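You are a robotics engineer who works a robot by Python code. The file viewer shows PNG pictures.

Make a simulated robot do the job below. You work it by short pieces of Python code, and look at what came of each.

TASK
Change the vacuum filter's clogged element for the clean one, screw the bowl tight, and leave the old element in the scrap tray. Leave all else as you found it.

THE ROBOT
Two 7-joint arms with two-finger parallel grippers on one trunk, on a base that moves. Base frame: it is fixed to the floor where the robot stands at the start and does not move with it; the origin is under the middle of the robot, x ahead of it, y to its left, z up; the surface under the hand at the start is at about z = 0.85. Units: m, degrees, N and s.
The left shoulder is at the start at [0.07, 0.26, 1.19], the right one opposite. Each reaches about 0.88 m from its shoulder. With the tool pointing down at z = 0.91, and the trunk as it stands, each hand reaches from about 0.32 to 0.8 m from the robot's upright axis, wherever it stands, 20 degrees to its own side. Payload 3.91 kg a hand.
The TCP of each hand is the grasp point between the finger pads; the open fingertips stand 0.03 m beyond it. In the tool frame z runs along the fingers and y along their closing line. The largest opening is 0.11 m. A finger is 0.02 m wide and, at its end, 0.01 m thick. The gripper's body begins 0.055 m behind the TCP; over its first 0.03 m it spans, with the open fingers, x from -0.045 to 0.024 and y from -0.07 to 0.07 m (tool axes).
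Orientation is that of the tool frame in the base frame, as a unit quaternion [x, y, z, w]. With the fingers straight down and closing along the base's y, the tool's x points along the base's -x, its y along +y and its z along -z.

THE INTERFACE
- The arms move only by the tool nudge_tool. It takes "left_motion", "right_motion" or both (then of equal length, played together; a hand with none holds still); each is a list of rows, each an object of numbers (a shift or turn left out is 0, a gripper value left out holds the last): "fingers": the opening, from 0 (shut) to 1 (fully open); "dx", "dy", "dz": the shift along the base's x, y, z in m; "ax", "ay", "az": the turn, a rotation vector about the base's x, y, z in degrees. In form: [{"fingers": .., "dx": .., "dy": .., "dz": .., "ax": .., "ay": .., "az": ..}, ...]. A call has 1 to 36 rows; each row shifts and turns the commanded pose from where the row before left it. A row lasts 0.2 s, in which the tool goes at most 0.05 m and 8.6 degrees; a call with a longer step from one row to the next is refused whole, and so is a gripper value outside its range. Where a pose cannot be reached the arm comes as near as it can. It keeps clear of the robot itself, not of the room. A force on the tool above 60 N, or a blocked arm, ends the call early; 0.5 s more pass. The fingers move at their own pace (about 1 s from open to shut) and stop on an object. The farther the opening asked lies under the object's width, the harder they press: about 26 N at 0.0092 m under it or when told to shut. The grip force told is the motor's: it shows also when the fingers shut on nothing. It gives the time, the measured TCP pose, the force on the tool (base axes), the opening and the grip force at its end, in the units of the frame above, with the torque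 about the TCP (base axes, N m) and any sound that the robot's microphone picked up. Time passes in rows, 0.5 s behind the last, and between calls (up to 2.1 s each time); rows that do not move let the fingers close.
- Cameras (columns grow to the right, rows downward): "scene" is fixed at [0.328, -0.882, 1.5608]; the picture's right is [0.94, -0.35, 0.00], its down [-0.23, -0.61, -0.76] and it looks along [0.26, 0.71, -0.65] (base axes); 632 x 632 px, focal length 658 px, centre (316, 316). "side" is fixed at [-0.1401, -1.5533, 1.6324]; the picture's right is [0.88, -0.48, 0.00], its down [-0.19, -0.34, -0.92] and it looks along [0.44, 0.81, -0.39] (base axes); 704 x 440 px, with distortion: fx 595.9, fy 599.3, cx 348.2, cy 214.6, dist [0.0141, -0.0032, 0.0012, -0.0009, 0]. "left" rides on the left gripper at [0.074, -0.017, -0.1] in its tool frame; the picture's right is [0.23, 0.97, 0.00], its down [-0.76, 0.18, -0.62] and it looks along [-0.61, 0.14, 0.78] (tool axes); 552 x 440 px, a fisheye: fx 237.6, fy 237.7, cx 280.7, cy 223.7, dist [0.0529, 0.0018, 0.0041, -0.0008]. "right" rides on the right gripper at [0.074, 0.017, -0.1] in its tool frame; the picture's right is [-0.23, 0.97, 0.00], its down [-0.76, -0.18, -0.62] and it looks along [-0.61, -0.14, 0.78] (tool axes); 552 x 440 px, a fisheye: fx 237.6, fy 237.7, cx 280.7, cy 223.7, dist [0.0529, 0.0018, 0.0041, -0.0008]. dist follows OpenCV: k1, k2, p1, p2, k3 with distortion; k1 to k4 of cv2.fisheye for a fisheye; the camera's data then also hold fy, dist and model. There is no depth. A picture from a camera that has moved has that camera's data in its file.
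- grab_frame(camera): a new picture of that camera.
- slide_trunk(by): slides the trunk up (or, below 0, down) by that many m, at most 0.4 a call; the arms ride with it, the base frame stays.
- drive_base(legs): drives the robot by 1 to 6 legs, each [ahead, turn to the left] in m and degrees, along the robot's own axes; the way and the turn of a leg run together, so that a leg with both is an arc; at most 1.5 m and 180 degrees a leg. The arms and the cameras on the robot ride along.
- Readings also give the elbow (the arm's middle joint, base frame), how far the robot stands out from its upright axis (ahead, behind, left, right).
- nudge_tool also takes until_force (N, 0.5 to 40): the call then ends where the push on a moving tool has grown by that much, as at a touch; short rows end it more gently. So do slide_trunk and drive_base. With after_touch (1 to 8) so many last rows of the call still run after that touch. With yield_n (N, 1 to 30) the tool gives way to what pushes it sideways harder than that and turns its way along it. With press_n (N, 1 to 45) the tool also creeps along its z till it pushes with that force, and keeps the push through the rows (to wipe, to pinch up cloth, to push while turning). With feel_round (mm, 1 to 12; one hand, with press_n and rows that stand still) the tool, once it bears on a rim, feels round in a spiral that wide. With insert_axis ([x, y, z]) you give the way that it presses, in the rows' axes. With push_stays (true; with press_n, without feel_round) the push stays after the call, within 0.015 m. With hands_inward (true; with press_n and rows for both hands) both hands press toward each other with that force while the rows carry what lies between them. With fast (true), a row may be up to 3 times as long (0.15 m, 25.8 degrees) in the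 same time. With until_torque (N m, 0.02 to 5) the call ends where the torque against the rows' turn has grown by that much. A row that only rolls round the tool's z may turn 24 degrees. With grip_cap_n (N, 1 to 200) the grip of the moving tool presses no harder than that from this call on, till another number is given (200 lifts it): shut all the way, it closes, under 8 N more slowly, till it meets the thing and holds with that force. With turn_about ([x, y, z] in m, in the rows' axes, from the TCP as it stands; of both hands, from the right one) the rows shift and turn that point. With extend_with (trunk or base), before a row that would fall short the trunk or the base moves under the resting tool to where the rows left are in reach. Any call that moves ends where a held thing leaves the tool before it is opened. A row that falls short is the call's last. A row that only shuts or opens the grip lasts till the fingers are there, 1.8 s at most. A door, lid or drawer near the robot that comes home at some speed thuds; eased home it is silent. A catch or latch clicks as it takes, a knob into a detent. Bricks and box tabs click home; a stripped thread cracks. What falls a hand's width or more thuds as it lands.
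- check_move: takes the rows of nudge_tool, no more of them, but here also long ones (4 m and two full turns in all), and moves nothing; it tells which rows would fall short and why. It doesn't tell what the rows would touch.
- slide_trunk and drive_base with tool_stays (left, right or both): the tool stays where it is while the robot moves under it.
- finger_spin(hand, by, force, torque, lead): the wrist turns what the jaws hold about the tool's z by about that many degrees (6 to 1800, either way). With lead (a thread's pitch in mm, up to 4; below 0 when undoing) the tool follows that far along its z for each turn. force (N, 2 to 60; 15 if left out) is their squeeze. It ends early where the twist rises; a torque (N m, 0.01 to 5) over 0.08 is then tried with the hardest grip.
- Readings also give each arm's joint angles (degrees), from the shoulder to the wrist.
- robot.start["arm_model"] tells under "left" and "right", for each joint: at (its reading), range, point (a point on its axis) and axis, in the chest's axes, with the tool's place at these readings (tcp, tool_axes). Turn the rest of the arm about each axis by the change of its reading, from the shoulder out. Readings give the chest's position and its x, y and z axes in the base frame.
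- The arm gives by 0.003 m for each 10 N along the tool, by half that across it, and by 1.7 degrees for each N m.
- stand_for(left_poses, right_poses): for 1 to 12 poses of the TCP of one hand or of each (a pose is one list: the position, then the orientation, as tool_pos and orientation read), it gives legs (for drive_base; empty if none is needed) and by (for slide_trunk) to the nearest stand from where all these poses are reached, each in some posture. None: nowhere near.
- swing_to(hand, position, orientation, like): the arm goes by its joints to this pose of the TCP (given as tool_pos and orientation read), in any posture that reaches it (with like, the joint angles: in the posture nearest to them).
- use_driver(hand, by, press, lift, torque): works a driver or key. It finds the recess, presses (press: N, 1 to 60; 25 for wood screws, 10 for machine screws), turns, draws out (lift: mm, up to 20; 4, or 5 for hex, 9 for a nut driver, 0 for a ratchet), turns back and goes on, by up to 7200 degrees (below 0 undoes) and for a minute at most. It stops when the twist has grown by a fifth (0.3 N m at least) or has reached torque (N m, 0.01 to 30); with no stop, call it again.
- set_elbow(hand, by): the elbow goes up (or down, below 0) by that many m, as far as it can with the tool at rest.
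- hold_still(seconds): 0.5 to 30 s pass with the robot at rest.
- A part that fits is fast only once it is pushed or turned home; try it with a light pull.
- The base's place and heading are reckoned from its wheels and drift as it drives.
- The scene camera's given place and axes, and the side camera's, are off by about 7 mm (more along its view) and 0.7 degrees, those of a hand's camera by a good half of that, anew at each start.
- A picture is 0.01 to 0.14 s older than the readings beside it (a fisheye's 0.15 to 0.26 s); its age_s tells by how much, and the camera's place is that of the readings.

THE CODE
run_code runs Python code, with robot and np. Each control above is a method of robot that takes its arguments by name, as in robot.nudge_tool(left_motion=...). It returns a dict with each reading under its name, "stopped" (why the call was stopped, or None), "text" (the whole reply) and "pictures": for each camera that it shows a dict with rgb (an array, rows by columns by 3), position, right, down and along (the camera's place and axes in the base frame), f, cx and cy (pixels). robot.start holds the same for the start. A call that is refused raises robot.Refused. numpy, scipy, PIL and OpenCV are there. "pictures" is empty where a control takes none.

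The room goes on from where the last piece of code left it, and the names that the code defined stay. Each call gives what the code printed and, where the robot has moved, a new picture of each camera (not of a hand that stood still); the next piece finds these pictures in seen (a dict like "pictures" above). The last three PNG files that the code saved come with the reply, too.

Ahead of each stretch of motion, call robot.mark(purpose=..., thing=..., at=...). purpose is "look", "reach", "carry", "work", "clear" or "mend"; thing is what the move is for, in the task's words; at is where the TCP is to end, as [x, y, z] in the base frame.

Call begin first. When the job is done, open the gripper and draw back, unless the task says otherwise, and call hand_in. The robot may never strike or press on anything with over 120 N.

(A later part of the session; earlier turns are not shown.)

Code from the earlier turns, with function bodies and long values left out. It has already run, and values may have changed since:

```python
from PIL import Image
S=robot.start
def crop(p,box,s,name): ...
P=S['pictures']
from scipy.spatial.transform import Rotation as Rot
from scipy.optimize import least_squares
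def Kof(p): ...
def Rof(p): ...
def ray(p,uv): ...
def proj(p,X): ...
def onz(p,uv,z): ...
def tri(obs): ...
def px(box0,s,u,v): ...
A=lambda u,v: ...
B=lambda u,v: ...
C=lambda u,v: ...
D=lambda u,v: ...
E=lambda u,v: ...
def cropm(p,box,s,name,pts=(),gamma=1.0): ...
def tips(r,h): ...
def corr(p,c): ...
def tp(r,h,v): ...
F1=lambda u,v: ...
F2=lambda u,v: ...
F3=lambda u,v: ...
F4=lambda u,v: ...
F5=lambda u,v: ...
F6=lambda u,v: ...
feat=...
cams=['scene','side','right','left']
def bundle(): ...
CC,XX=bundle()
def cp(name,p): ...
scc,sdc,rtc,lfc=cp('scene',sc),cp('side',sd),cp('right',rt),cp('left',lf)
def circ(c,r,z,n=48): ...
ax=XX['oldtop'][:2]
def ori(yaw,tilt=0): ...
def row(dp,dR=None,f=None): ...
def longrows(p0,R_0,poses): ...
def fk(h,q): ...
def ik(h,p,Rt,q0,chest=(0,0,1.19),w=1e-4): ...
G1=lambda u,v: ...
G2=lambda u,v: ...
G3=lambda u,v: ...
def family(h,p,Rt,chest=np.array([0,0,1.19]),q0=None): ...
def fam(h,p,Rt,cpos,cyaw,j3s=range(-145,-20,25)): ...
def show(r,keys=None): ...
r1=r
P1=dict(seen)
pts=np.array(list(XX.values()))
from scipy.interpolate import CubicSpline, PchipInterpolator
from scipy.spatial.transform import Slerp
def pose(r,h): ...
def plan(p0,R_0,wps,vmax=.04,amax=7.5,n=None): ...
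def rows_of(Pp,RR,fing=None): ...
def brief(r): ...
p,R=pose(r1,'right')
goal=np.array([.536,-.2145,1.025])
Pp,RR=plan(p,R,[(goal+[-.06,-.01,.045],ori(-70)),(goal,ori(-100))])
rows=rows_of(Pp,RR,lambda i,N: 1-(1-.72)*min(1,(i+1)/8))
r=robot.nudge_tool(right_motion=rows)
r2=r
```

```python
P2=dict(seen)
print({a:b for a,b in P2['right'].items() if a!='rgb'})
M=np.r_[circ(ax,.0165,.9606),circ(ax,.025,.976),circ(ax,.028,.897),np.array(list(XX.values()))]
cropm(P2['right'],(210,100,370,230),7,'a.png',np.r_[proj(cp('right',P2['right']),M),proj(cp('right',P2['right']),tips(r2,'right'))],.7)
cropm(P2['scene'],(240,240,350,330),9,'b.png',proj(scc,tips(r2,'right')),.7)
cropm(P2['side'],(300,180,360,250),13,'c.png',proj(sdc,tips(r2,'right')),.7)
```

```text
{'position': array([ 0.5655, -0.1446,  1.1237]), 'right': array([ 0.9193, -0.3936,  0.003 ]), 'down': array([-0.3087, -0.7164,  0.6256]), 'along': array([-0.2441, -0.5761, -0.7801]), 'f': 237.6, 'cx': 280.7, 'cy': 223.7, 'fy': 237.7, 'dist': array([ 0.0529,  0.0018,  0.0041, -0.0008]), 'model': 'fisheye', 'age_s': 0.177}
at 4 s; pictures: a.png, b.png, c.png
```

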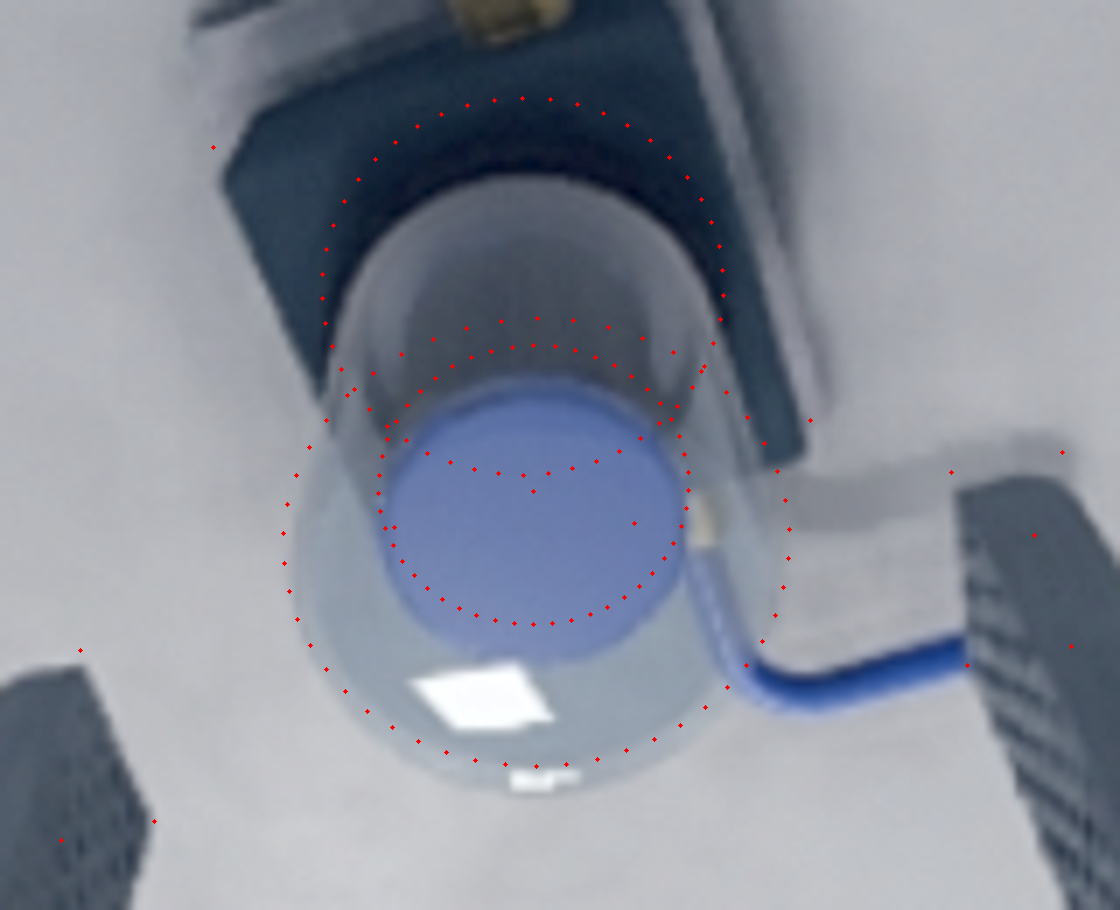

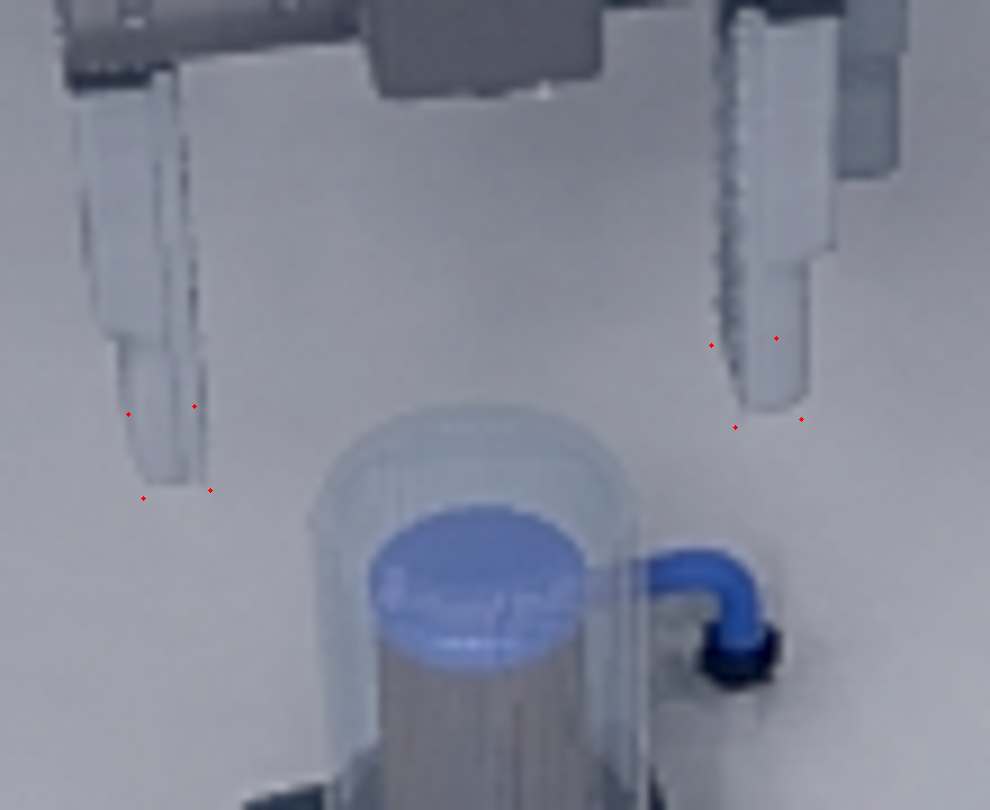

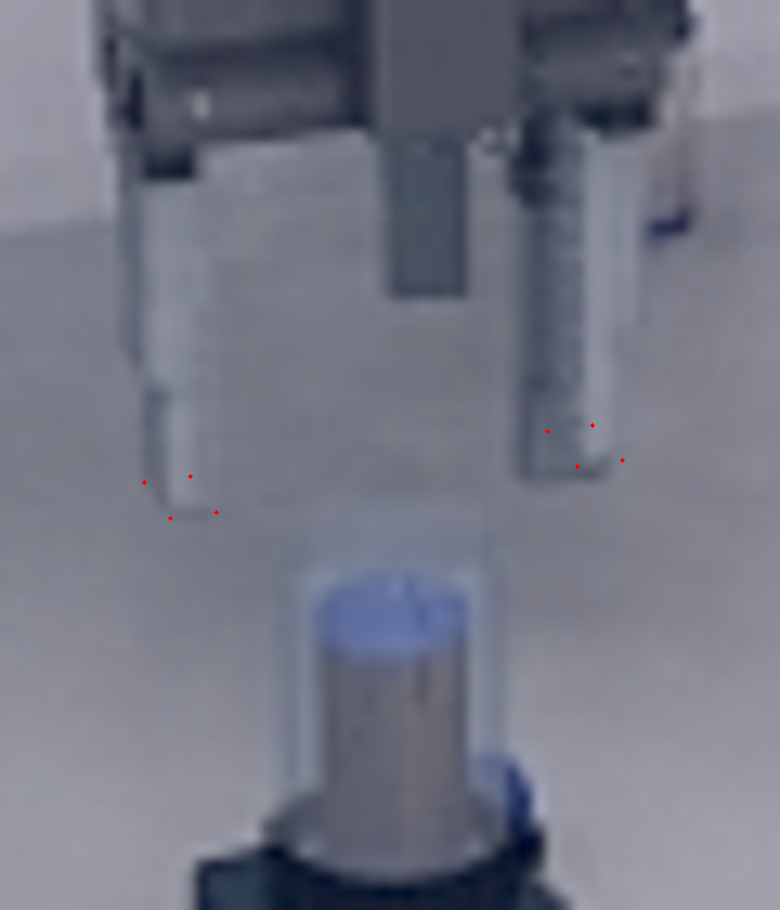

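```python
cropm(P2['right'],(220,15,420,160),5,'a.png',(),.7)
cropm(P1['scene'],(305,215,365,275),12,'b.png',proj(scc,tips(r1,'left')),.7)
cropm(P1['scene'],(45,185,125,305),7,'c.png',proj(scc,tips(r1,'right')),.7)
```

```text
at 4 s; pictures: a.png, b.png, c.png
```

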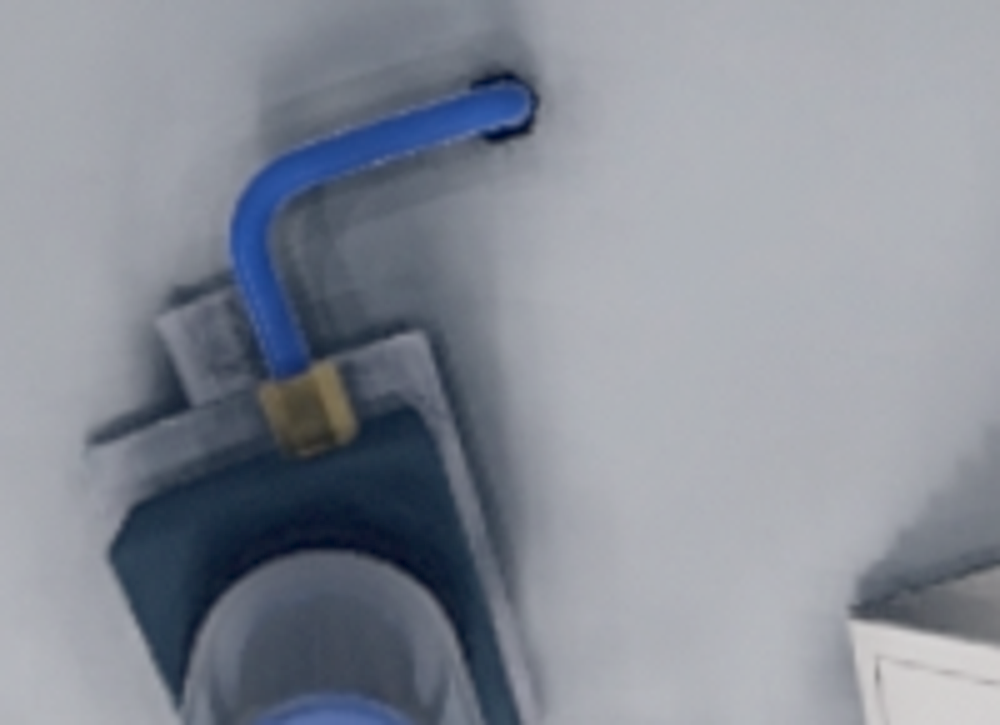

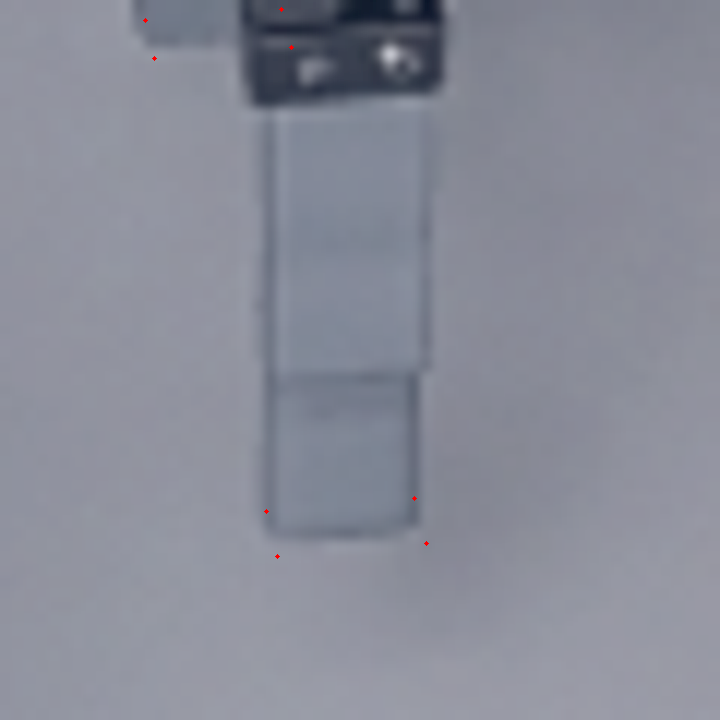

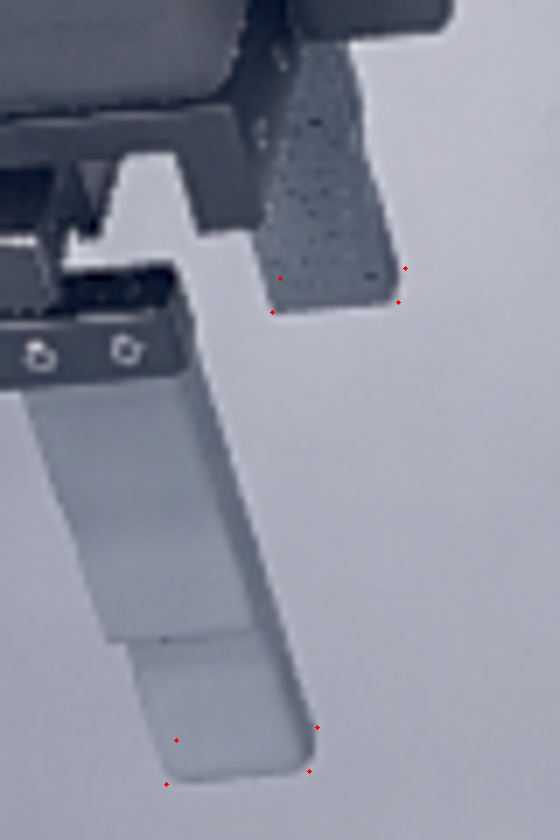

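```python
# nominal camera in tool frame
def nomcam(h):
    s=1 if h=='right' else -1; a=np.radians(13.0)*s; t=np.radians(38.65)
    rad=np.array([np.cos(a),np.sin(a),0]); z=np.array([0,0,1.])
    along=-np.sin(t)*rad+np.cos(t)*z; right=np.array([-np.sin(a),np.cos(a),0]); down=np.cross(along,right)
    return np.array([.074,.017*s,-.1]),np.array([right,down,along])
def handpose(r,h,pic=None):
    p,R=pose(r,h)
    if pic is None: return p,R
    c,Mn=nomcam(h); R2=Rot.from_matrix(Rof(pic).T@Mn); p2=np.array(pic['position'])-R2.apply(c)
    return (p+p2)/2, Rot.concatenate([R,R2]).mean()
for r_,pp in ((S,P),(r1,P1),(r2,P2)):
    for h in ('right','left'):
        if r_ is r2 and h=='left': continue
        p,R=pose(r_,h); c,Mn=nomcam(h); R2=Rot.from_matrix(Rof(pp[h]).T@Mn); p2=np.array(pp[h]['position'])-R2.apply(c)
        print(h,p,(p2-p)*1000,(R2*R.inv()).as_rotvec(degrees=True))
def handcam(h,p,R,c):
    cn,Mn=nomcam(h); q={k:v for k,v in P[h].items() if k!='rgb'}
    q['position']=p+R.apply(cn); q['right'],q['down'],q['along']=Mn@R.as_matrix().T
    return corr(q,c)
HP={'R0':('right',*handpose(S,'right',P['right']),0),'L0':('left',*handpose(S,'left',P['left']),0),
    'R1':('right',*handpose(r1,'right',P1['right']),1),'L1':('left',*handpose(r1,'left',P1['left']),1),
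    'R2':('right',*handpose(r2,'right',P2['right']),1)}
H1=lambda u,v:px((290,170),4,u,v);H2=lambda u,v:px((0,0),5,u,v);H3=lambda u,v:px((290,230),5,u,v)
H4=lambda u,v:px((210,100),7,u,v);H5=lambda u,v:px((240,240),9,u,v);H6=lambda u,v:px((300,180),13,u,v)
H7=lambda u,v:px((220,15),5,u,v);H8=lambda u,v:px((305,215),12,u,v);H9=lambda u,v:px((45,185),7,u,v)
# fingers: (view, hand pose, point in tool, uv, sigma)
w2=r2['right_width']/2
FING=[('scene','L0',[0,-.062,.03],F1(521,713),.7),('scene','L0',[0,.055,.03],F1(287,355),.7),('scene','R0',[0,-.062,.03],F2(495,784),1),
('side','R0',[0,.055,.03],F3(163,319),.5),('side','R0',[0,-.062,.03],F3(313,443),.5),('side','L0',[0,.055,.03],F3(710,499),.5),('side','L0',[0,-.062,.03],F3(852,601),.5),
('scene','L1',[0,-.062,.03],H8(344,536),.7),('scene','R1',[0,.055,.03],H9(334,308),.7),('scene','R1',[0,-.062,.03],H9(243,775),1),
('scene','R2',[-.009,-w2-.005,.03],H5(174,485),.7),('scene','R2',[-.009,w2+.005,.03],H5(773,409),.7),
('side','R2',[-.009,-w2-.005,.03],H6(190,514),.6),('side','R2',[-.009,w2+.005,.03],H6(590,476),.6),
('R0','R0',[0,-.055,.03],(np.array(F4(247,323))+F4(205,238))/2,1),('R0','R0',[0,.055,.03],(np.array(F4(884,203))+F4(883,103))/2,1),
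('L0','L0',[0,-.055,.03],(np.array(F5(223,222))+F5(229,110))/2,1),('L0','L0',[0,.055,.03],(np.array(F5(891,355))+F5(937,263))/2,1),
('R2','R2',[0,-w2,.03],(np.array(H4(83,665))+H4(155,822))/2,1),('R2','R2',[0,w2,.03],(np.array(H4(957,490))+H4(968,668))/2,1.2)]
FE={n:[({'right':'R0','left':'L0'}.get(k,k),uv) for k,p,uv in v] for n,v in feat.items()}
FE['oldtop']=[('scene',A(319,265)),('side',B(281,468)),('R0',C(428,500)),('R1',H1(276,293)),('R2',H4(536,527))]
FE['bolt']+=[('R1',H1(114,191))]
FE['foot1']+=[('R1',H1(104,290)),('L1',H2(149,598))]
FE['foot2']+=[('L1',H2(835,494)),('R2',H7(503,106))]
FE['c1']+=[('R1',H1(161,167))]
FE['c2']+=[('R2',H4(222,181))]
FE['c3']+=[('R1',H1(192,262)),('R2',H4(806,456))]
FE['cardBL']+=[('R1',H1(198,326)),('L1',H2(343,795)),('R2',H7(851,617))]
FE['newtop']+=[('R1',H1(874,304)),('L1',H3(866,359))]
FE['newbot']+=[('R1',H1(828,254)),('L1',H3(766,201))]
zprior={'newbot':(0.85,.003),'wall':(0.85,.004),'cardBL':(0.852,.004),'foot1':(0.854,.004),'foot2':(0.854,.004)}
def bundle2(verbose=True):
    names=list(FE); hp=list(HP); n0=24+3+6*len(hp)
    def unpack(x):
        c={k:x[6*i:6*i+6] for i,k in enumerate(cams)}; od=x[24:27]; Ro=Rot.from_euler('z',od[2]); to=np.r_[od[:2],0]
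        poses={};views={}
        for i,k in enumerate(hp):
            h,p,R,fr=HP[k]; e=x[27+6*i:33+6*i]; p=p+e[:3]; R=Rot.from_rotvec(e[3:])*R
            if fr==0: p=Ro.apply(p)+to; R=Ro*R
            poses[k]=(p,R); views[k]=handcam(h,p,R,c[h])
        for k in('scene','side'):
            q=corr({a:b for a,b in P[k].items() if a!='rgb'},c[k]); q['position']=Ro.apply(q['position'])+to
            for a in('right','down','along'): q[a]=Ro.apply(q[a])
            views[k]=q
        return c,od,poses,views
    def res(x):
        c,od,poses,views=unpack(x); r=[]
        for k in cams:
            f=1 if k in('scene','side') else .55
            r+=list(c[k][:3]/(np.array([.005,.005,.009])*f))+list(c[k][3:]/(np.radians(.55)*f))
        r+=list(od/[.002,.002,np.radians(.3)])
        for i in range(len(hp)): r+=list(x[27+6*i:33+6*i]/np.r_[[.0006]*3,[np.radians(.1)]*3])
        for v,k,X,uv,s in FING: r+=list((proj(views[v],poses[k][0]+poses[k][1].apply(X))-uv)/s)
        for i,n in enumerate(names):
            X=x[n0+3*i:n0+3+3*i]
            for v,uv in FE[n]: r+=list((proj(views[v],X)-uv)/.6)
            if n in zprior: r.append((X[2]-zprior[n][0])/zprior[n][1])
        return np.array(r)
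    x0=np.r_[np.concatenate([CC[k] for k in cams]),np.zeros(n0-24),np.ravel([XX[n] for n in names])]
    s=least_squares(res,x0,x_scale=.01,loss='soft_l1',max_nfev=40)
    sg=np.sqrt(np.diag(np.linalg.inv(s.jac.T@s.jac)))
    c,od,poses,views=unpack(s.x); X={n:s.x[n0+3*i:n0+3+3*i] for i,n in enumerate(names)}
    if verbose:
        for k in cams: print(k,c[k][:3]*1000,np.degrees(c[k][3:]))
        print('odo',od[:2]*1000,np.degrees(od[2]))
        for k in hp: print(k,poses[k][0])
        for i,n in enumerate(names): print(n,X[n],'+-',np.round(sg[n0+3*i:n0+3+3*i]*1000,1),[np.round(proj(views[v],X[n])-uv,1).tolist() for v,uv in FE[n]])
        print([np.round(proj(views[v],poses[k][0]+poses[k][1].apply(Xt))-uv,1).tolist() for v,k,Xt,uv,s_ in FING])
    return c,X,poses,views
CC,XX,PO,VW=bundle2()
```

```text
right [ 0.341  -0.1849  1.1594] [-0.3646  1.1469  1.1586] [ 0.2269  0.0175 -0.1149]
left [0.6493 0.1112 0.9526] [ 1.9628 -0.1181  0.4694] [-0.0243  0.1327  0.0188]
right [ 0.2942 -0.2518  1.1604] [-0.6008 -0.3641 -1.127 ] [ 0.0552  0.1585 -0.1181]
left [ 0.6592 -0.0283  0.9515] [ 0.298  -1.805  -0.2933] [0.0441 0.071  0.1568]
right [ 0.5348 -0.214   1.0235] [ 1.1121 -0.6777  0.3067] [-0.0527 -0.0525 -0.1987]
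scene [ 0.5358 -1.2112 11.7785] [ 0.9803  0.2423 -0.3273]
side [-1.6146  0.5723 -0.8786] [0.0733 0.0092 0.2735]
right [-2.7539 -2.6087 -1.6547] [-0.0592 -0.0287  0.0699]
left [-3.4179 -0.3422  5.3878] [0.0279 0.289  0.1409]
odo [-0.1035 -1.0824] -0.04471661898608192
R0 [ 0.3406 -0.1858  1.1601]
L0 [0.6502 0.1096 0.9525]
R1 [ 0.294  -0.2519  1.16  ]
L1 [ 0.6591 -0.0302  0.9518]
R2 [ 0.5354 -0.2129  1.0233]
oldtop [ 0.5358 -0.2157  0.962 ] +- [0.7 1.1 0.9] [[0.0, 0.0], [-0.1, 0.1], [0.1, -0.1], [0.1, 0.2], [0.0, 0.0]]
bolt [ 0.532  -0.2775  0.8563] +- [1.1 1.4 1.5] [[-0.1, -0.1], [0.1, 0.3], [-0.3, 0.1], [0.3, 0.0]]
foot1 [ 0.6009 -0.3089  0.852 ] +- [1.  1.4 1.4] [[0.2, -0.9], [0.0, 0.4], [-0.3, -0.2], [-0.1, -0.1], [-0.0, -0.0]]
foot2 [ 0.6112 -0.1301  0.8521] +- [0.8 1.3 1.3] [[0.3, 0.2], [0.5, -0.1], [0.2, 0.1], [-0.7, -0.2], [-0.0, -0.4]]
c1 [ 0.5015 -0.2461  0.8909] +- [1.  1.3 1.7] [[-0.1, 1.0], [-0.2, -0.6], [-0.1, 0.3], [0.7, -0.0]]
c2 [ 0.5048 -0.1805  0.8935] +- [0.8 1.1 1.3] [[0.0, 0.2], [-0.4, 0.3], [0.0, 1.0], [-0.1, -0.0]]
c3 [ 0.5664 -0.2525  0.8931] +- [0.8 1.2 1.5] [[-0.5, 0.8], [-0.2, -0.6], [0.2, 0.4], [-0.4, 0.7], [0.0, -0.3]]
newtop [0.8338 0.2195 0.906 ] +- [3.5 4.4 2.5] [[-0.1, -0.3], [-0.1, -0.1], [0.5, -0.1], [-0.7, -0.1]]
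newbot [0.8311 0.2128 0.8496] +- [2.9 3.7 2.2] [[-0.2, 0.4], [0.2, 0.2], [-0.3, -0.0], [0.4, 0.5]]
tray1 [0.8134 0.0213 0.8848] +- [5.3 9.3 6.3] [[0.0, 0.0], [-0.1, -0.0]]
cardBL [ 0.6548 -0.2663  0.853 ] +- [1.  1.3 1.2] [[-0.1, -0.2], [0.2, 0.0], [-0.1, -0.6], [-0.3, -0.1], [-0.1, 0.2], [-0.0, -0.1]]
cardTL [ 0.8069 -0.2631  1.111 ] +- [6.3 8.2 5.3] [[0.0, 0.0], [-0.0, 0.0]]
wall [0.9719 0.2695 0.8493] +- [4.6 7.5 3.8] [[-0.1, 0.1], [0.1, -0.2]]
[[0.1, -0.6], [0.3, -0.2], [0.5, -1.2], [0.2, 0.2], [-0.1, 0.1], [0.1, 0.1], [-0.1, 0.1], [0.4, -0.0], [0.1, 0.5], [-0.2, -0.8], [0.3, -0.3], [-0.7, 0.2], [0.0, -0.1], [0.4, -1.2], [0.5, 0.1], [-0.7, 0.4], [2.3, 0.3], [-0.2, -1.1], [0.7, -0.4], [-0.9, 0.1]]
at 4 s; pictures: none, as the robot has not moved
```

```python
ax=XX['oldtop'][:2].copy(); scc,sdc=VW['scene'],VW['side']
p,R=PO['R2']
goal=np.r_[ax,.948]
Pp,RR=plan(p,R,[(np.r_[ax,.995],ori(-100)),(goal,ori(-100))],vmax=.02)
rows=rows_of(Pp,RR,lambda i,N: .72-(.72-.58)*(i+1)/N)+[row([0,0,0],f=0.0),row([0,0,0]),row([0,0,0])]
robot.mark(purpose='reach',thing="vacuum filter's bowl",at=goal.tolist())
r=robot.nudge_tool(right_motion=rows,grip_cap_n=15); brief(r); r3=r
```

```text
stopped: None
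time_s: 7.3
left_tool_pos: [0.6584, -0.0293, 0.9532]
left_orientation: [0.108, 0.994, 0.0, 0.0]
left_wrist_force: [0.2, -0.7, 0.7]
left_mean force: [0.01, -0.17, 0.01]
left_moment: [0.0, -0.01, -0.02]
left_width: 0.1101
left_finger_force: 0.1
left_joint angles: [97.6, 1.1, -105.8, 47.3, -83.5, 16.2, 136.1]
left_elbow: [0.4888, 0.1364, 1.2319]
right_tool_pos: [0.5357, -0.2162, 0.9483]
right_orientation: [0.766, 0.643, 0.001, -0.003]
right_wrist_force: [-1.0, 0.5, 0.9]
right_mean force: [-0.43, -0.01, 0.71]
right_moment: [0.01, -0.01, 0.02]
right_width: 0.0509
right_finger_force: 15.6
right_joint angles: [108.0, 7.6, -119.3, 84.8, -64.5, 20.2, -105.3]
right_elbow: [0.3636, -0.3696, 1.296]
right joints allow a turn about the tool's z of: [280.0, -80.0]
stands out: [0.703, 0.284, 0.324, 0.358]
at 7 s; pictures: scene, right, side
```

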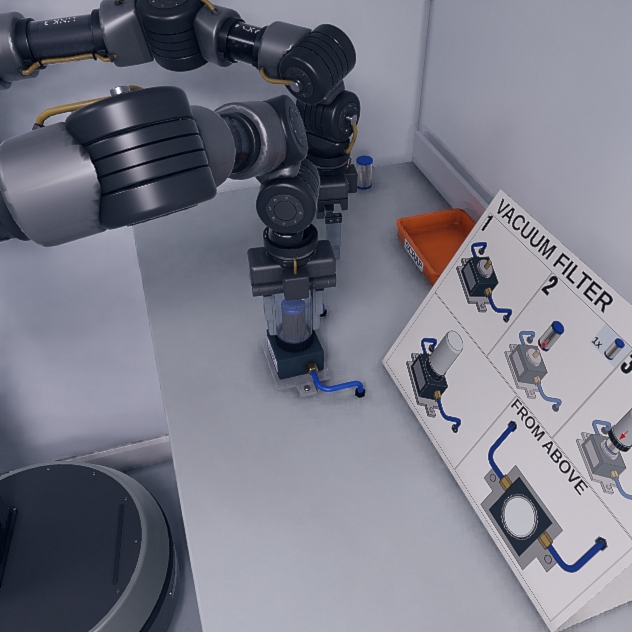

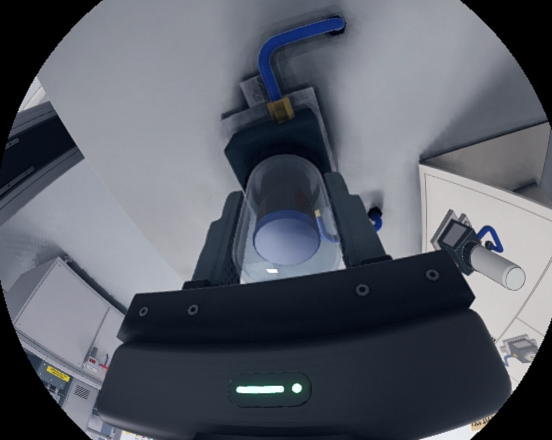

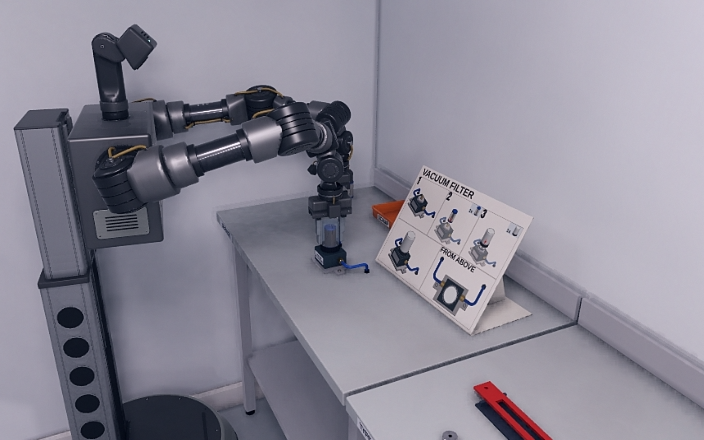

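```python
P3=dict(seen)
cropm(P3['right'],(200,90,380,300),5,'a.png',(),.7)
cropm(P3['scene'],(255,275,335,365),10,'b.png',(),.6)
robot.mark(purpose='work',thing="unscrew the bowl",at=[.5358,-.2157,.955])
rows=[dict(fingers=0.0),dict(az=1.5),dict(az=1.5),dict(az=1.5)]
r=robot.nudge_tool(right_motion=rows,grip_cap_n=200); brief(r); r4=r
```

```text
stopped: None
time_s: 8.4
left_tool_pos: [0.6583, -0.0295, 0.9524]
left_orientation: [0.108, 0.994, -0.001, 0.0]
left_wrist_force: [0.4, 0.2, -1.1]
left_moment: [-0.05, -0.01, 0.01]
left_width: 0.1101
left_finger_force: 0.0
left_joint angles: [97.6, 1.1, -105.8, 47.3, -83.5, 16.2, 136.1]
left_elbow: [0.4888, 0.1364, 1.2319]
right_tool_pos: [0.5357, -0.2162, 0.9484]
right_orientation: [0.744, 0.668, 0.001, -0.001]
right_wrist_force: [-0.1, 3.2, 0.0]
right_moment: [0.01, 0.03, -0.35]
right_width: 0.0508
right_finger_force: 25.5
right_joint angles: [108.3, 7.5, -119.9, 85.0, -63.9, 20.5, -108.8]
right_elbow: [0.3643, -0.3694, 1.2936]
right joints allow a turn about the tool's z of: [290.0, -70.0]
stands out: [0.703, 0.284, 0.324, 0.358]
at 8 s; pictures: scene, right, side, a.png, b.png
```

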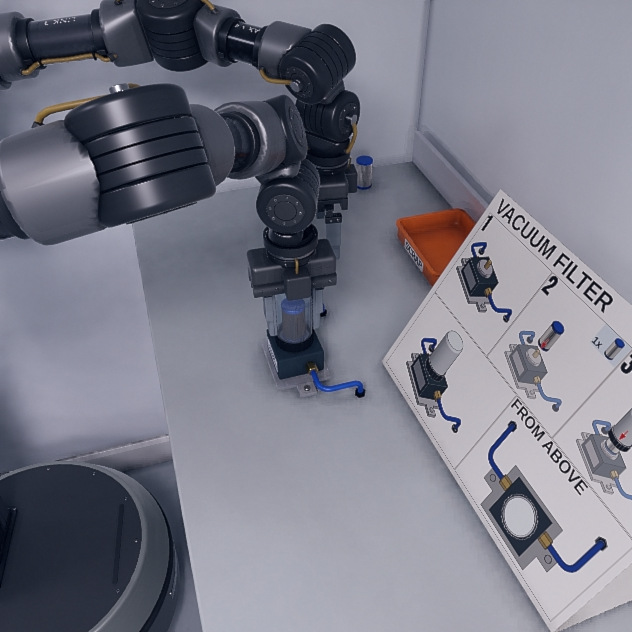

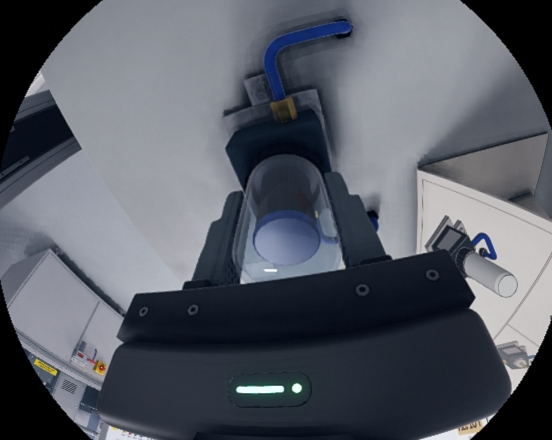

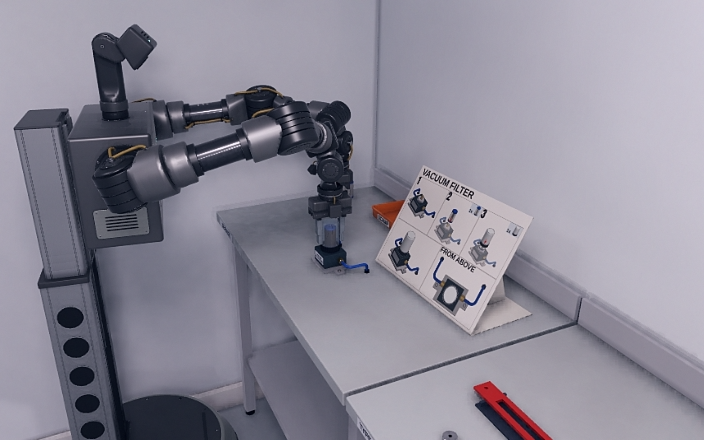

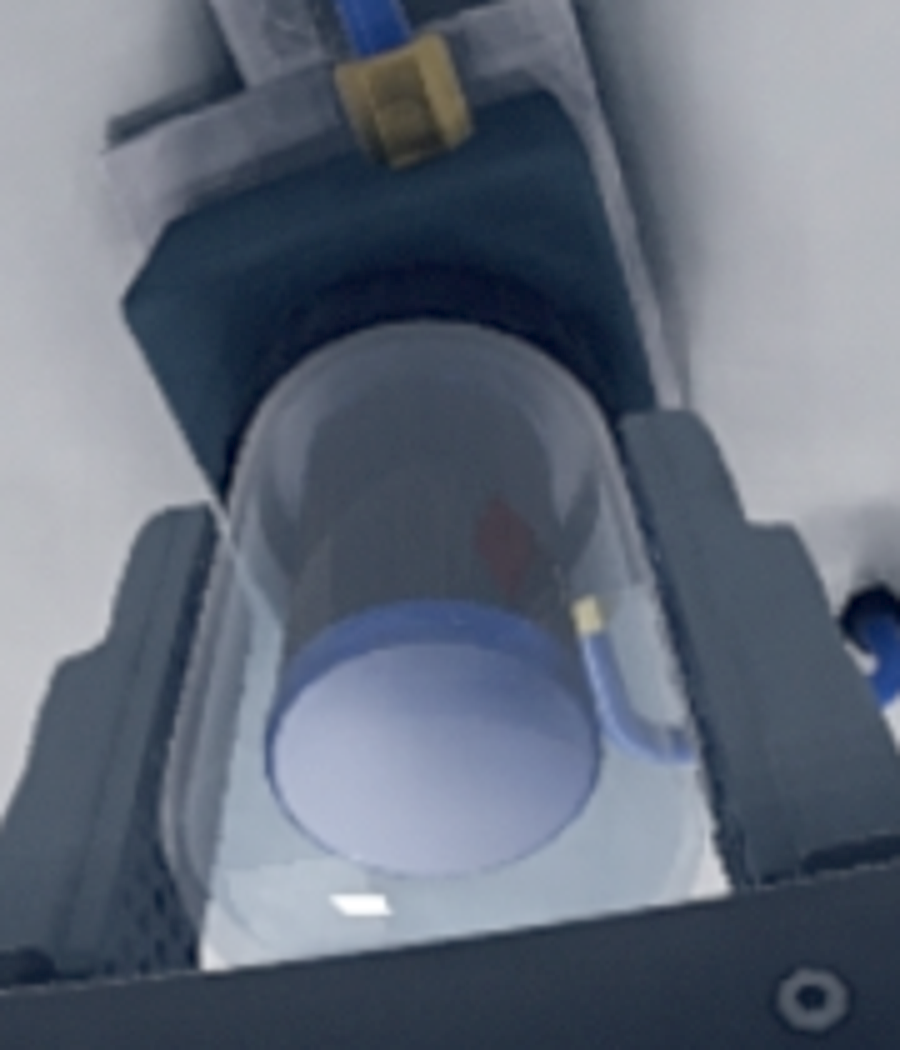

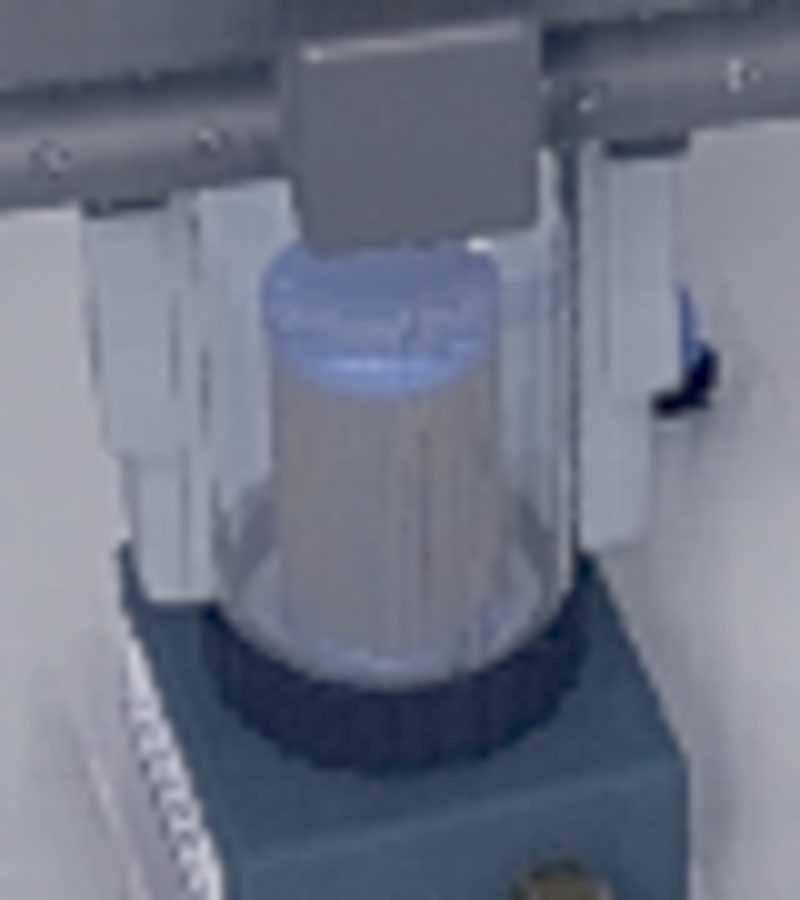

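```python
r=robot.finger_spin(hand='right',by=-1080,force=25,torque=1.2,lead=-2.0); brief(r); r5=r
```

```text
stopped: None
time_s: 76.7
left_tool_pos: [0.6576, -0.0294, 0.9526]
left_orientation: [0.108, 0.994, 0.0, 0.0]
left_wrist_force: [-0.1, 0.5, -0.2]
left_mean force: [0.03, 0.02, 0.02]
left_moment: [0.02, -0.04, 0.03]
left_width: 0.1101
left_finger_force: 0.2
left_joint angles: [97.6, 1.1, -105.8, 47.3, -83.5, 16.2, 136.1]
left_elbow: [0.4888, 0.1364, 1.2319]
right_tool_pos: [0.5341, -0.2182, 0.9525]
right_orientation: [0.397, 0.918, -0.004, 0.005]
right_wrist_force: [0.9, -0.3, 0.2]
right_mean force: [-0.07, 0.13, 0.18]
right_moment: [0.02, 0.02, 0.0]
right_width: 0.065
right_finger_force: 0.0
right_joint angles: [109.3, 7.0, -120.7, 85.5, -63.7, 20.6, -157.4]
right_elbow: [0.3651, -0.3671, 1.2985]
stands out: [0.703, 0.284, 0.324, 0.354]
fingers rolled: -950.0
strokes: 6
at 77 s; pictures: scene, right, side
```

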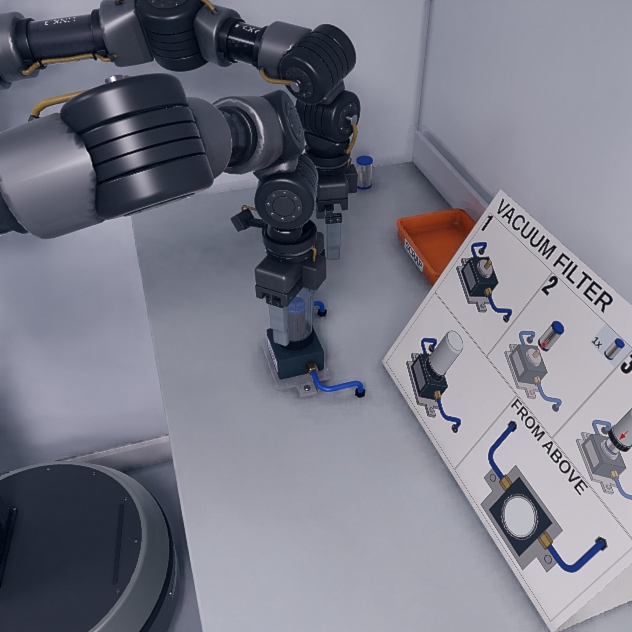

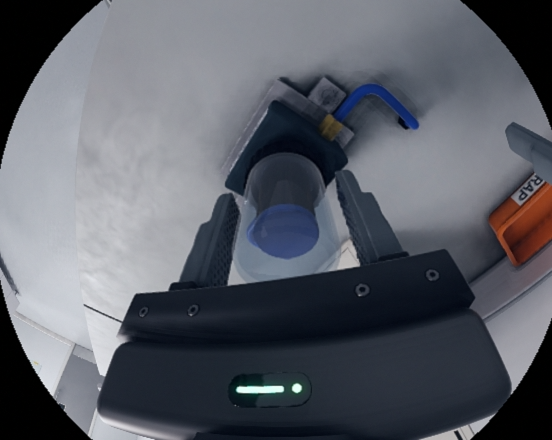

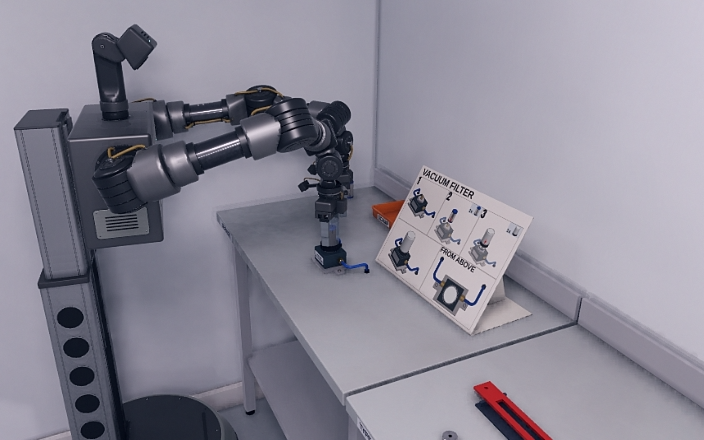

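```python
P5=dict(seen); print(r5['text'][-300:]); print([k for k in r5 if k not in r4])
cropm(P5['right'],(200,90,380,300),5,'a.png',(),.6)
def sbs(pics,box,s,name,gamma=.6):
    ims=[]
    for p in pics:
        im=Image.fromarray(p['rgb']).crop(box); im=np.array(im.resize((im.width*s,im.height*s),Image.BICUBIC))
        ims.append((255*(im/255.)**gamma).astype(np.uint8))
    Image.fromarray(np.hstack(ims)).save(name)
sbs([P['scene'],P5['scene']],(260,275,330,365),9,'b.png',.5)
sbs([P['side'],P5['side']],(308,210,354,265),13,'c.png',.5)
```

```text
.2985]
trunk travel left (down, up): [-0.701, 0.239]
robot x, y, heading: [0.0012, 0.0006, -12.3]
stands out: [0.703, 0.284, 0.324, 0.354]
chest position: [-0.0, -0.0002, 1.1915]
chest axes: [[0.9768, -0.2141, -0.0002], [0.2141, 0.9768, 0.0], [0.0002, -0.0001, 1.0]]
fingers rolled: -950.0
strokes: 6
['left_mean force', 'right_mean force', 'fingers rolled', 'strokes']
at 77 s; pictures: a.png, b.png, c.png
```

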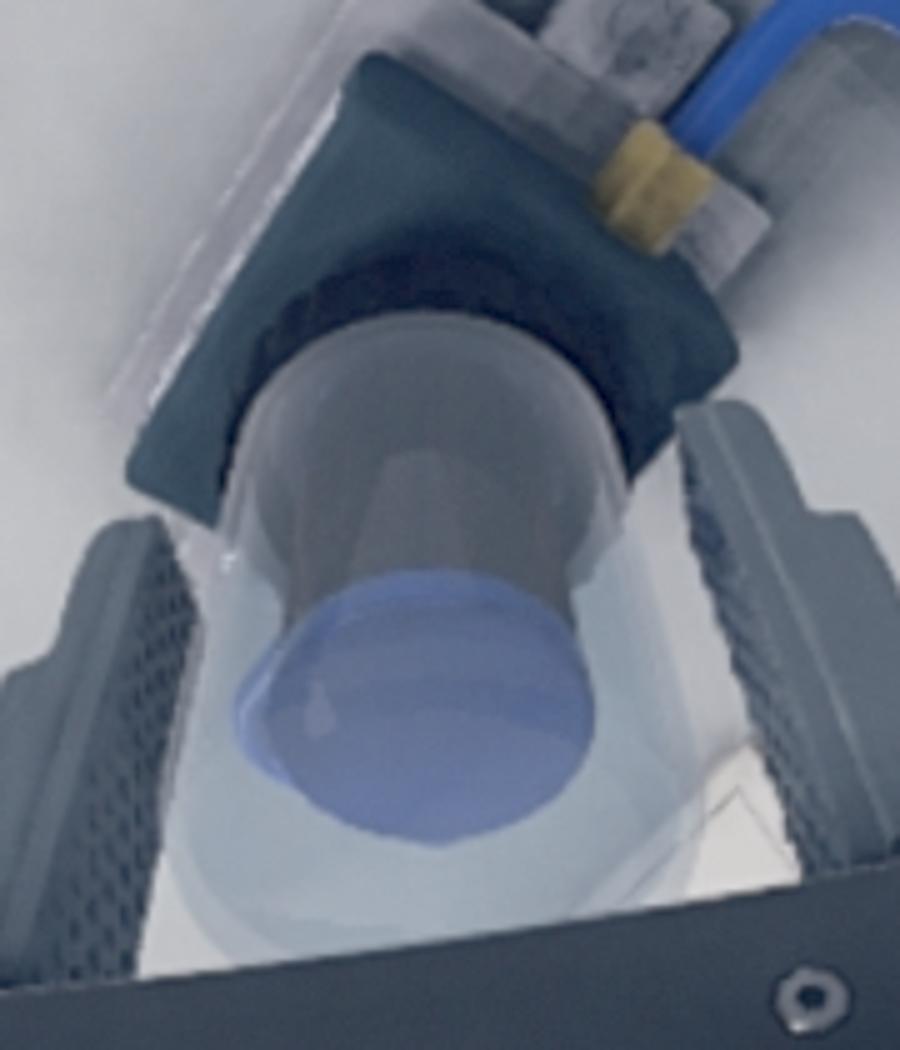

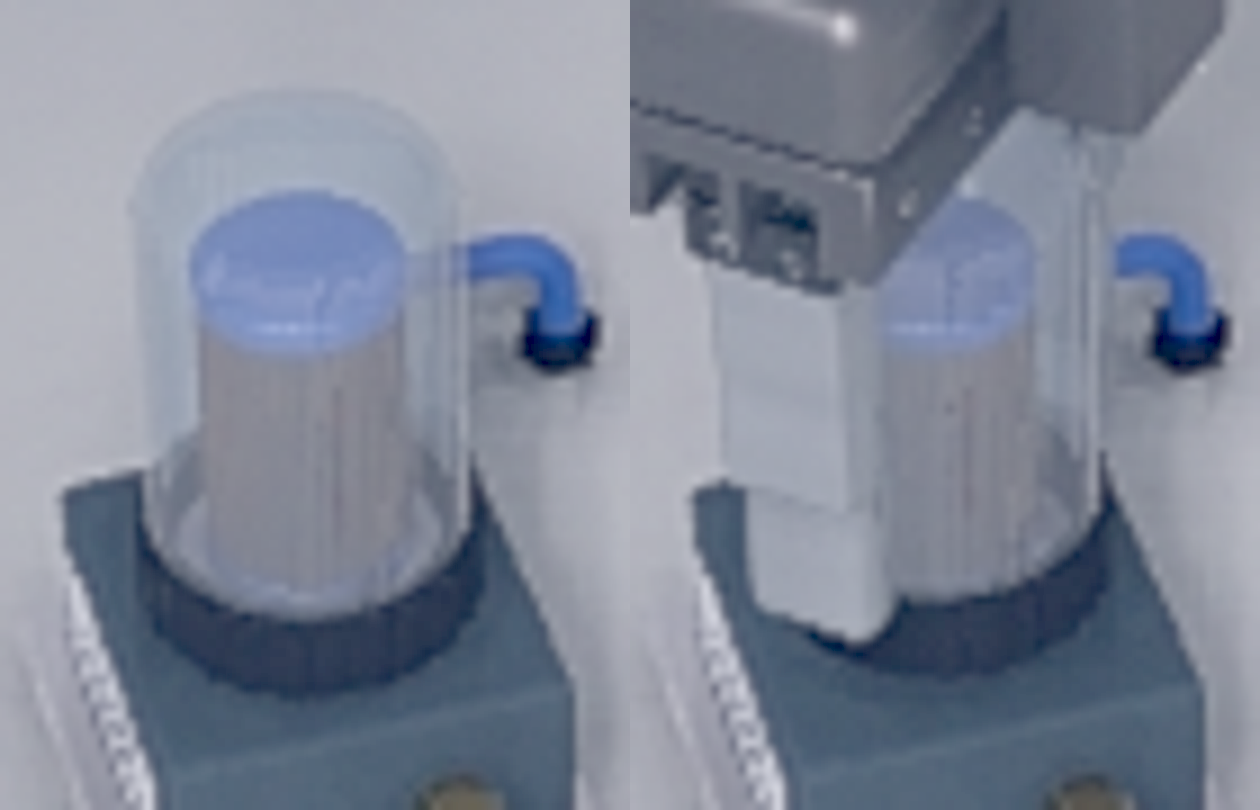

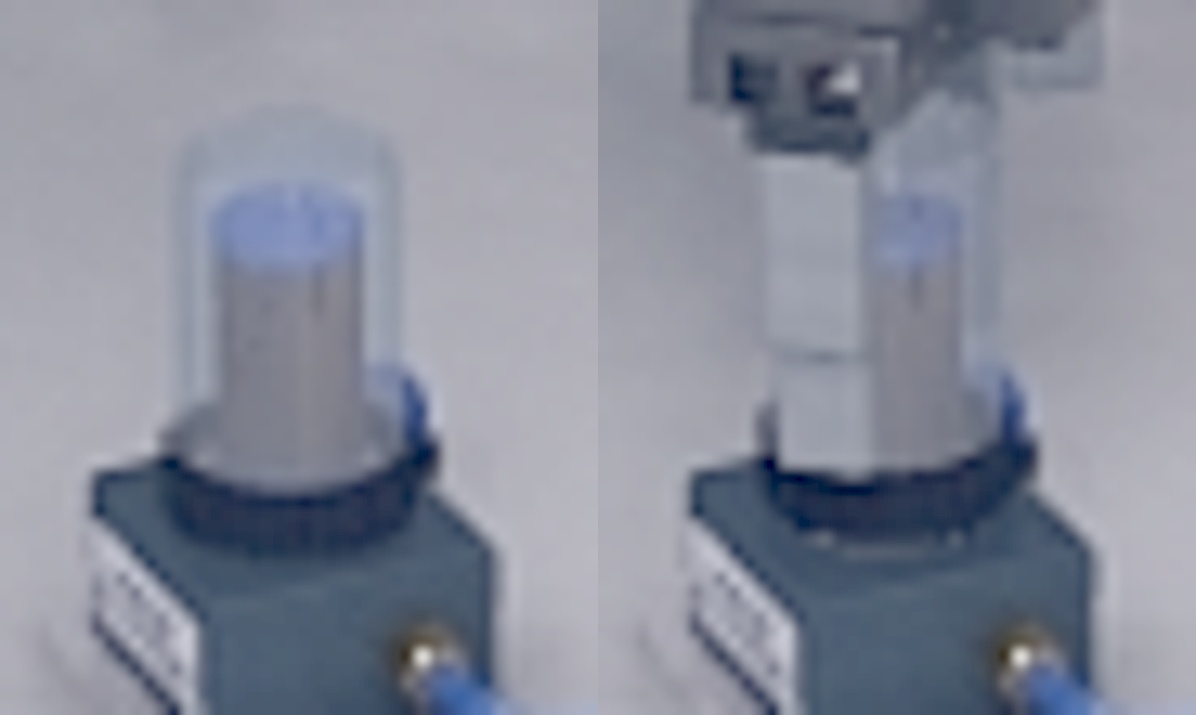

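```python
def hview(r,h,pic):
    p,R=handpose(r,h,pic); return handcam(h,p,R,CC[h]),p,R
H10=lambda u,v:px((200,90),5,u,v)
v3,p3,R3=hview(r3,'right',P3['right']); v5,p5,R5=hview(r5,'right',P5['right'])
def fitcircle(v,uvs,z,r=None):
    X=np.array([onz(v,uv,z) for uv in uvs])[:,:2]
    s=least_squares(lambda x:np.linalg.norm(X-x[:2],axis=1)-(x[2] if r is None else r),np.r_[X.mean(0),.02]); return s.x,np.abs(s.fun).max()
print(p3,p5,R3.apply([0,0,1]),R5.apply([0,0,1]))
print('P3 el top',fitcircle(v3,[H10(*u) for u in [(272,760),(435,875),(598,755),(435,642),(320,835),(555,830)]],.962))
print('P5 el top',fitcircle(v5,[H10(*u) for u in [(594,715),(435,842),(265,720),(430,603),(540,805)]],.962))
print('P3 collar top',fitcircle(v3,[H10(*u) for u in [(430,321),(300,370),(240,470),(560,375),(612,450)]],.911))
print('P5 collar top',fitcircle(v5,[H10(*u) for u in [(430,311),(300,355),(232,465),(560,358),(620,460)]],.915))
```

```text
[ 0.5351 -0.2166  0.9487] [ 0.5348 -0.218   0.9535] [-0.0014  0.0059 -1.    ] [ 0.0057 -0.0106 -0.9999]
P3 el top (array([ 0.5345, -0.2188,  0.0159]), np.float64(0.0004199091154896764))
P5 el top (array([ 0.5354, -0.2197,  0.0166]), np.float64(0.00039338831759713755))
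P3 collar top (array([ 0.5346, -0.2179,  0.0252]), np.float64(0.0003967875111544131))
P5 collar top (array([ 0.5357, -0.2194,  0.0262]), np.float64(0.0001736278109502852))
at 77 s; pictures: none, as the robot has not moved
```

```python
r=robot.finger_spin(hand='right',by=-900,force=20,torque=1.0,lead=-1.5); brief(r); r6=r
```

```text
stopped: the twist at the wrist rose to the torque asked for
time_s: 113.8
left_tool_pos: [0.6577, -0.0294, 0.9526]
left_orientation: [0.108, 0.994, 0.0, 0.0]
left_wrist_force: [-0.8, 0.0, 0.3]
left_mean force: [-0.16, -0.1, -0.08]
left_moment: [0.02, -0.01, 0.05]
left_width: 0.1101
left_finger_force: 0.1
left_joint angles: [97.6, 1.1, -105.8, 47.3, -83.5, 16.2, 136.1]
left_elbow: [0.4888, 0.1364, 1.2319]
right_tool_pos: [0.5346, -0.2167, 0.9555]
right_orientation: [0.574, 0.819, -0.003, 0.003]
right_wrist_force: [0.3, 0.0, 0.1]
right_mean force: [-0.07, -0.18, -0.01]
right_moment: [0.01, -0.01, -0.04]
right_width: 0.0655
right_finger_force: 0.2
right_joint angles: [107.2, 8.1, -115.9, 84.6, -68.5, 18.8, -136.2]
right_elbow: [0.3636, -0.3746, 1.2897]
stands out: [0.703, 0.284, 0.324, 0.361]
fingers rolled: -335.0
strokes: 4
stopped: the twist at the wrist rose to the torque asked for
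at 114 s; pictures: scene, right, side
```

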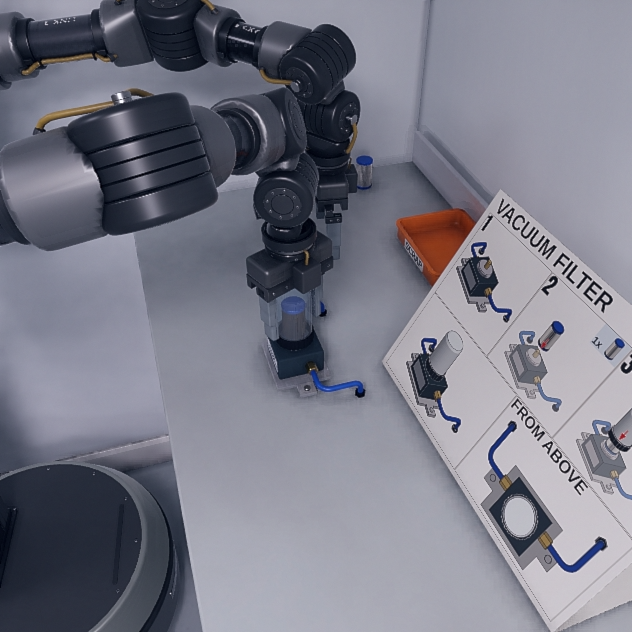

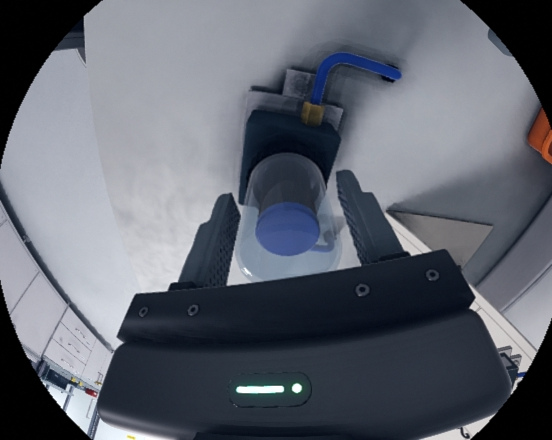

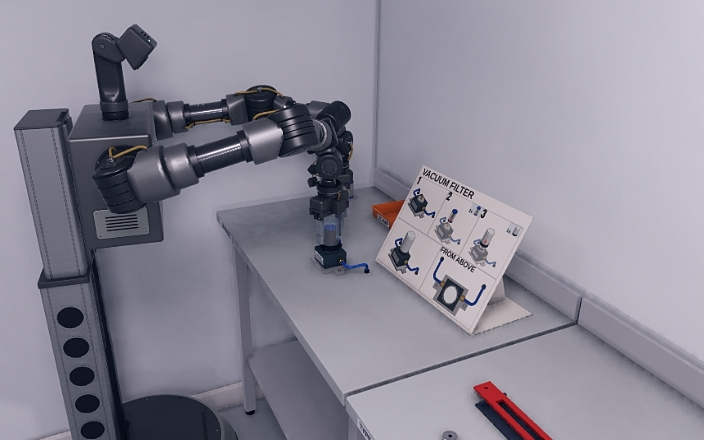

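```python
P6=dict(seen)
cropm(P6['right'],(200,90,380,300),5,'a.png',(),.5)
sbs([P5['scene'],P6['scene']],(260,275,330,365),9,'b.png',.5)
sbs([P5['side'],P6['side']],(308,210,354,265),13,'c.png',.5)
```

```text
at 114 s; pictures: a.png, b.png, c.png
```

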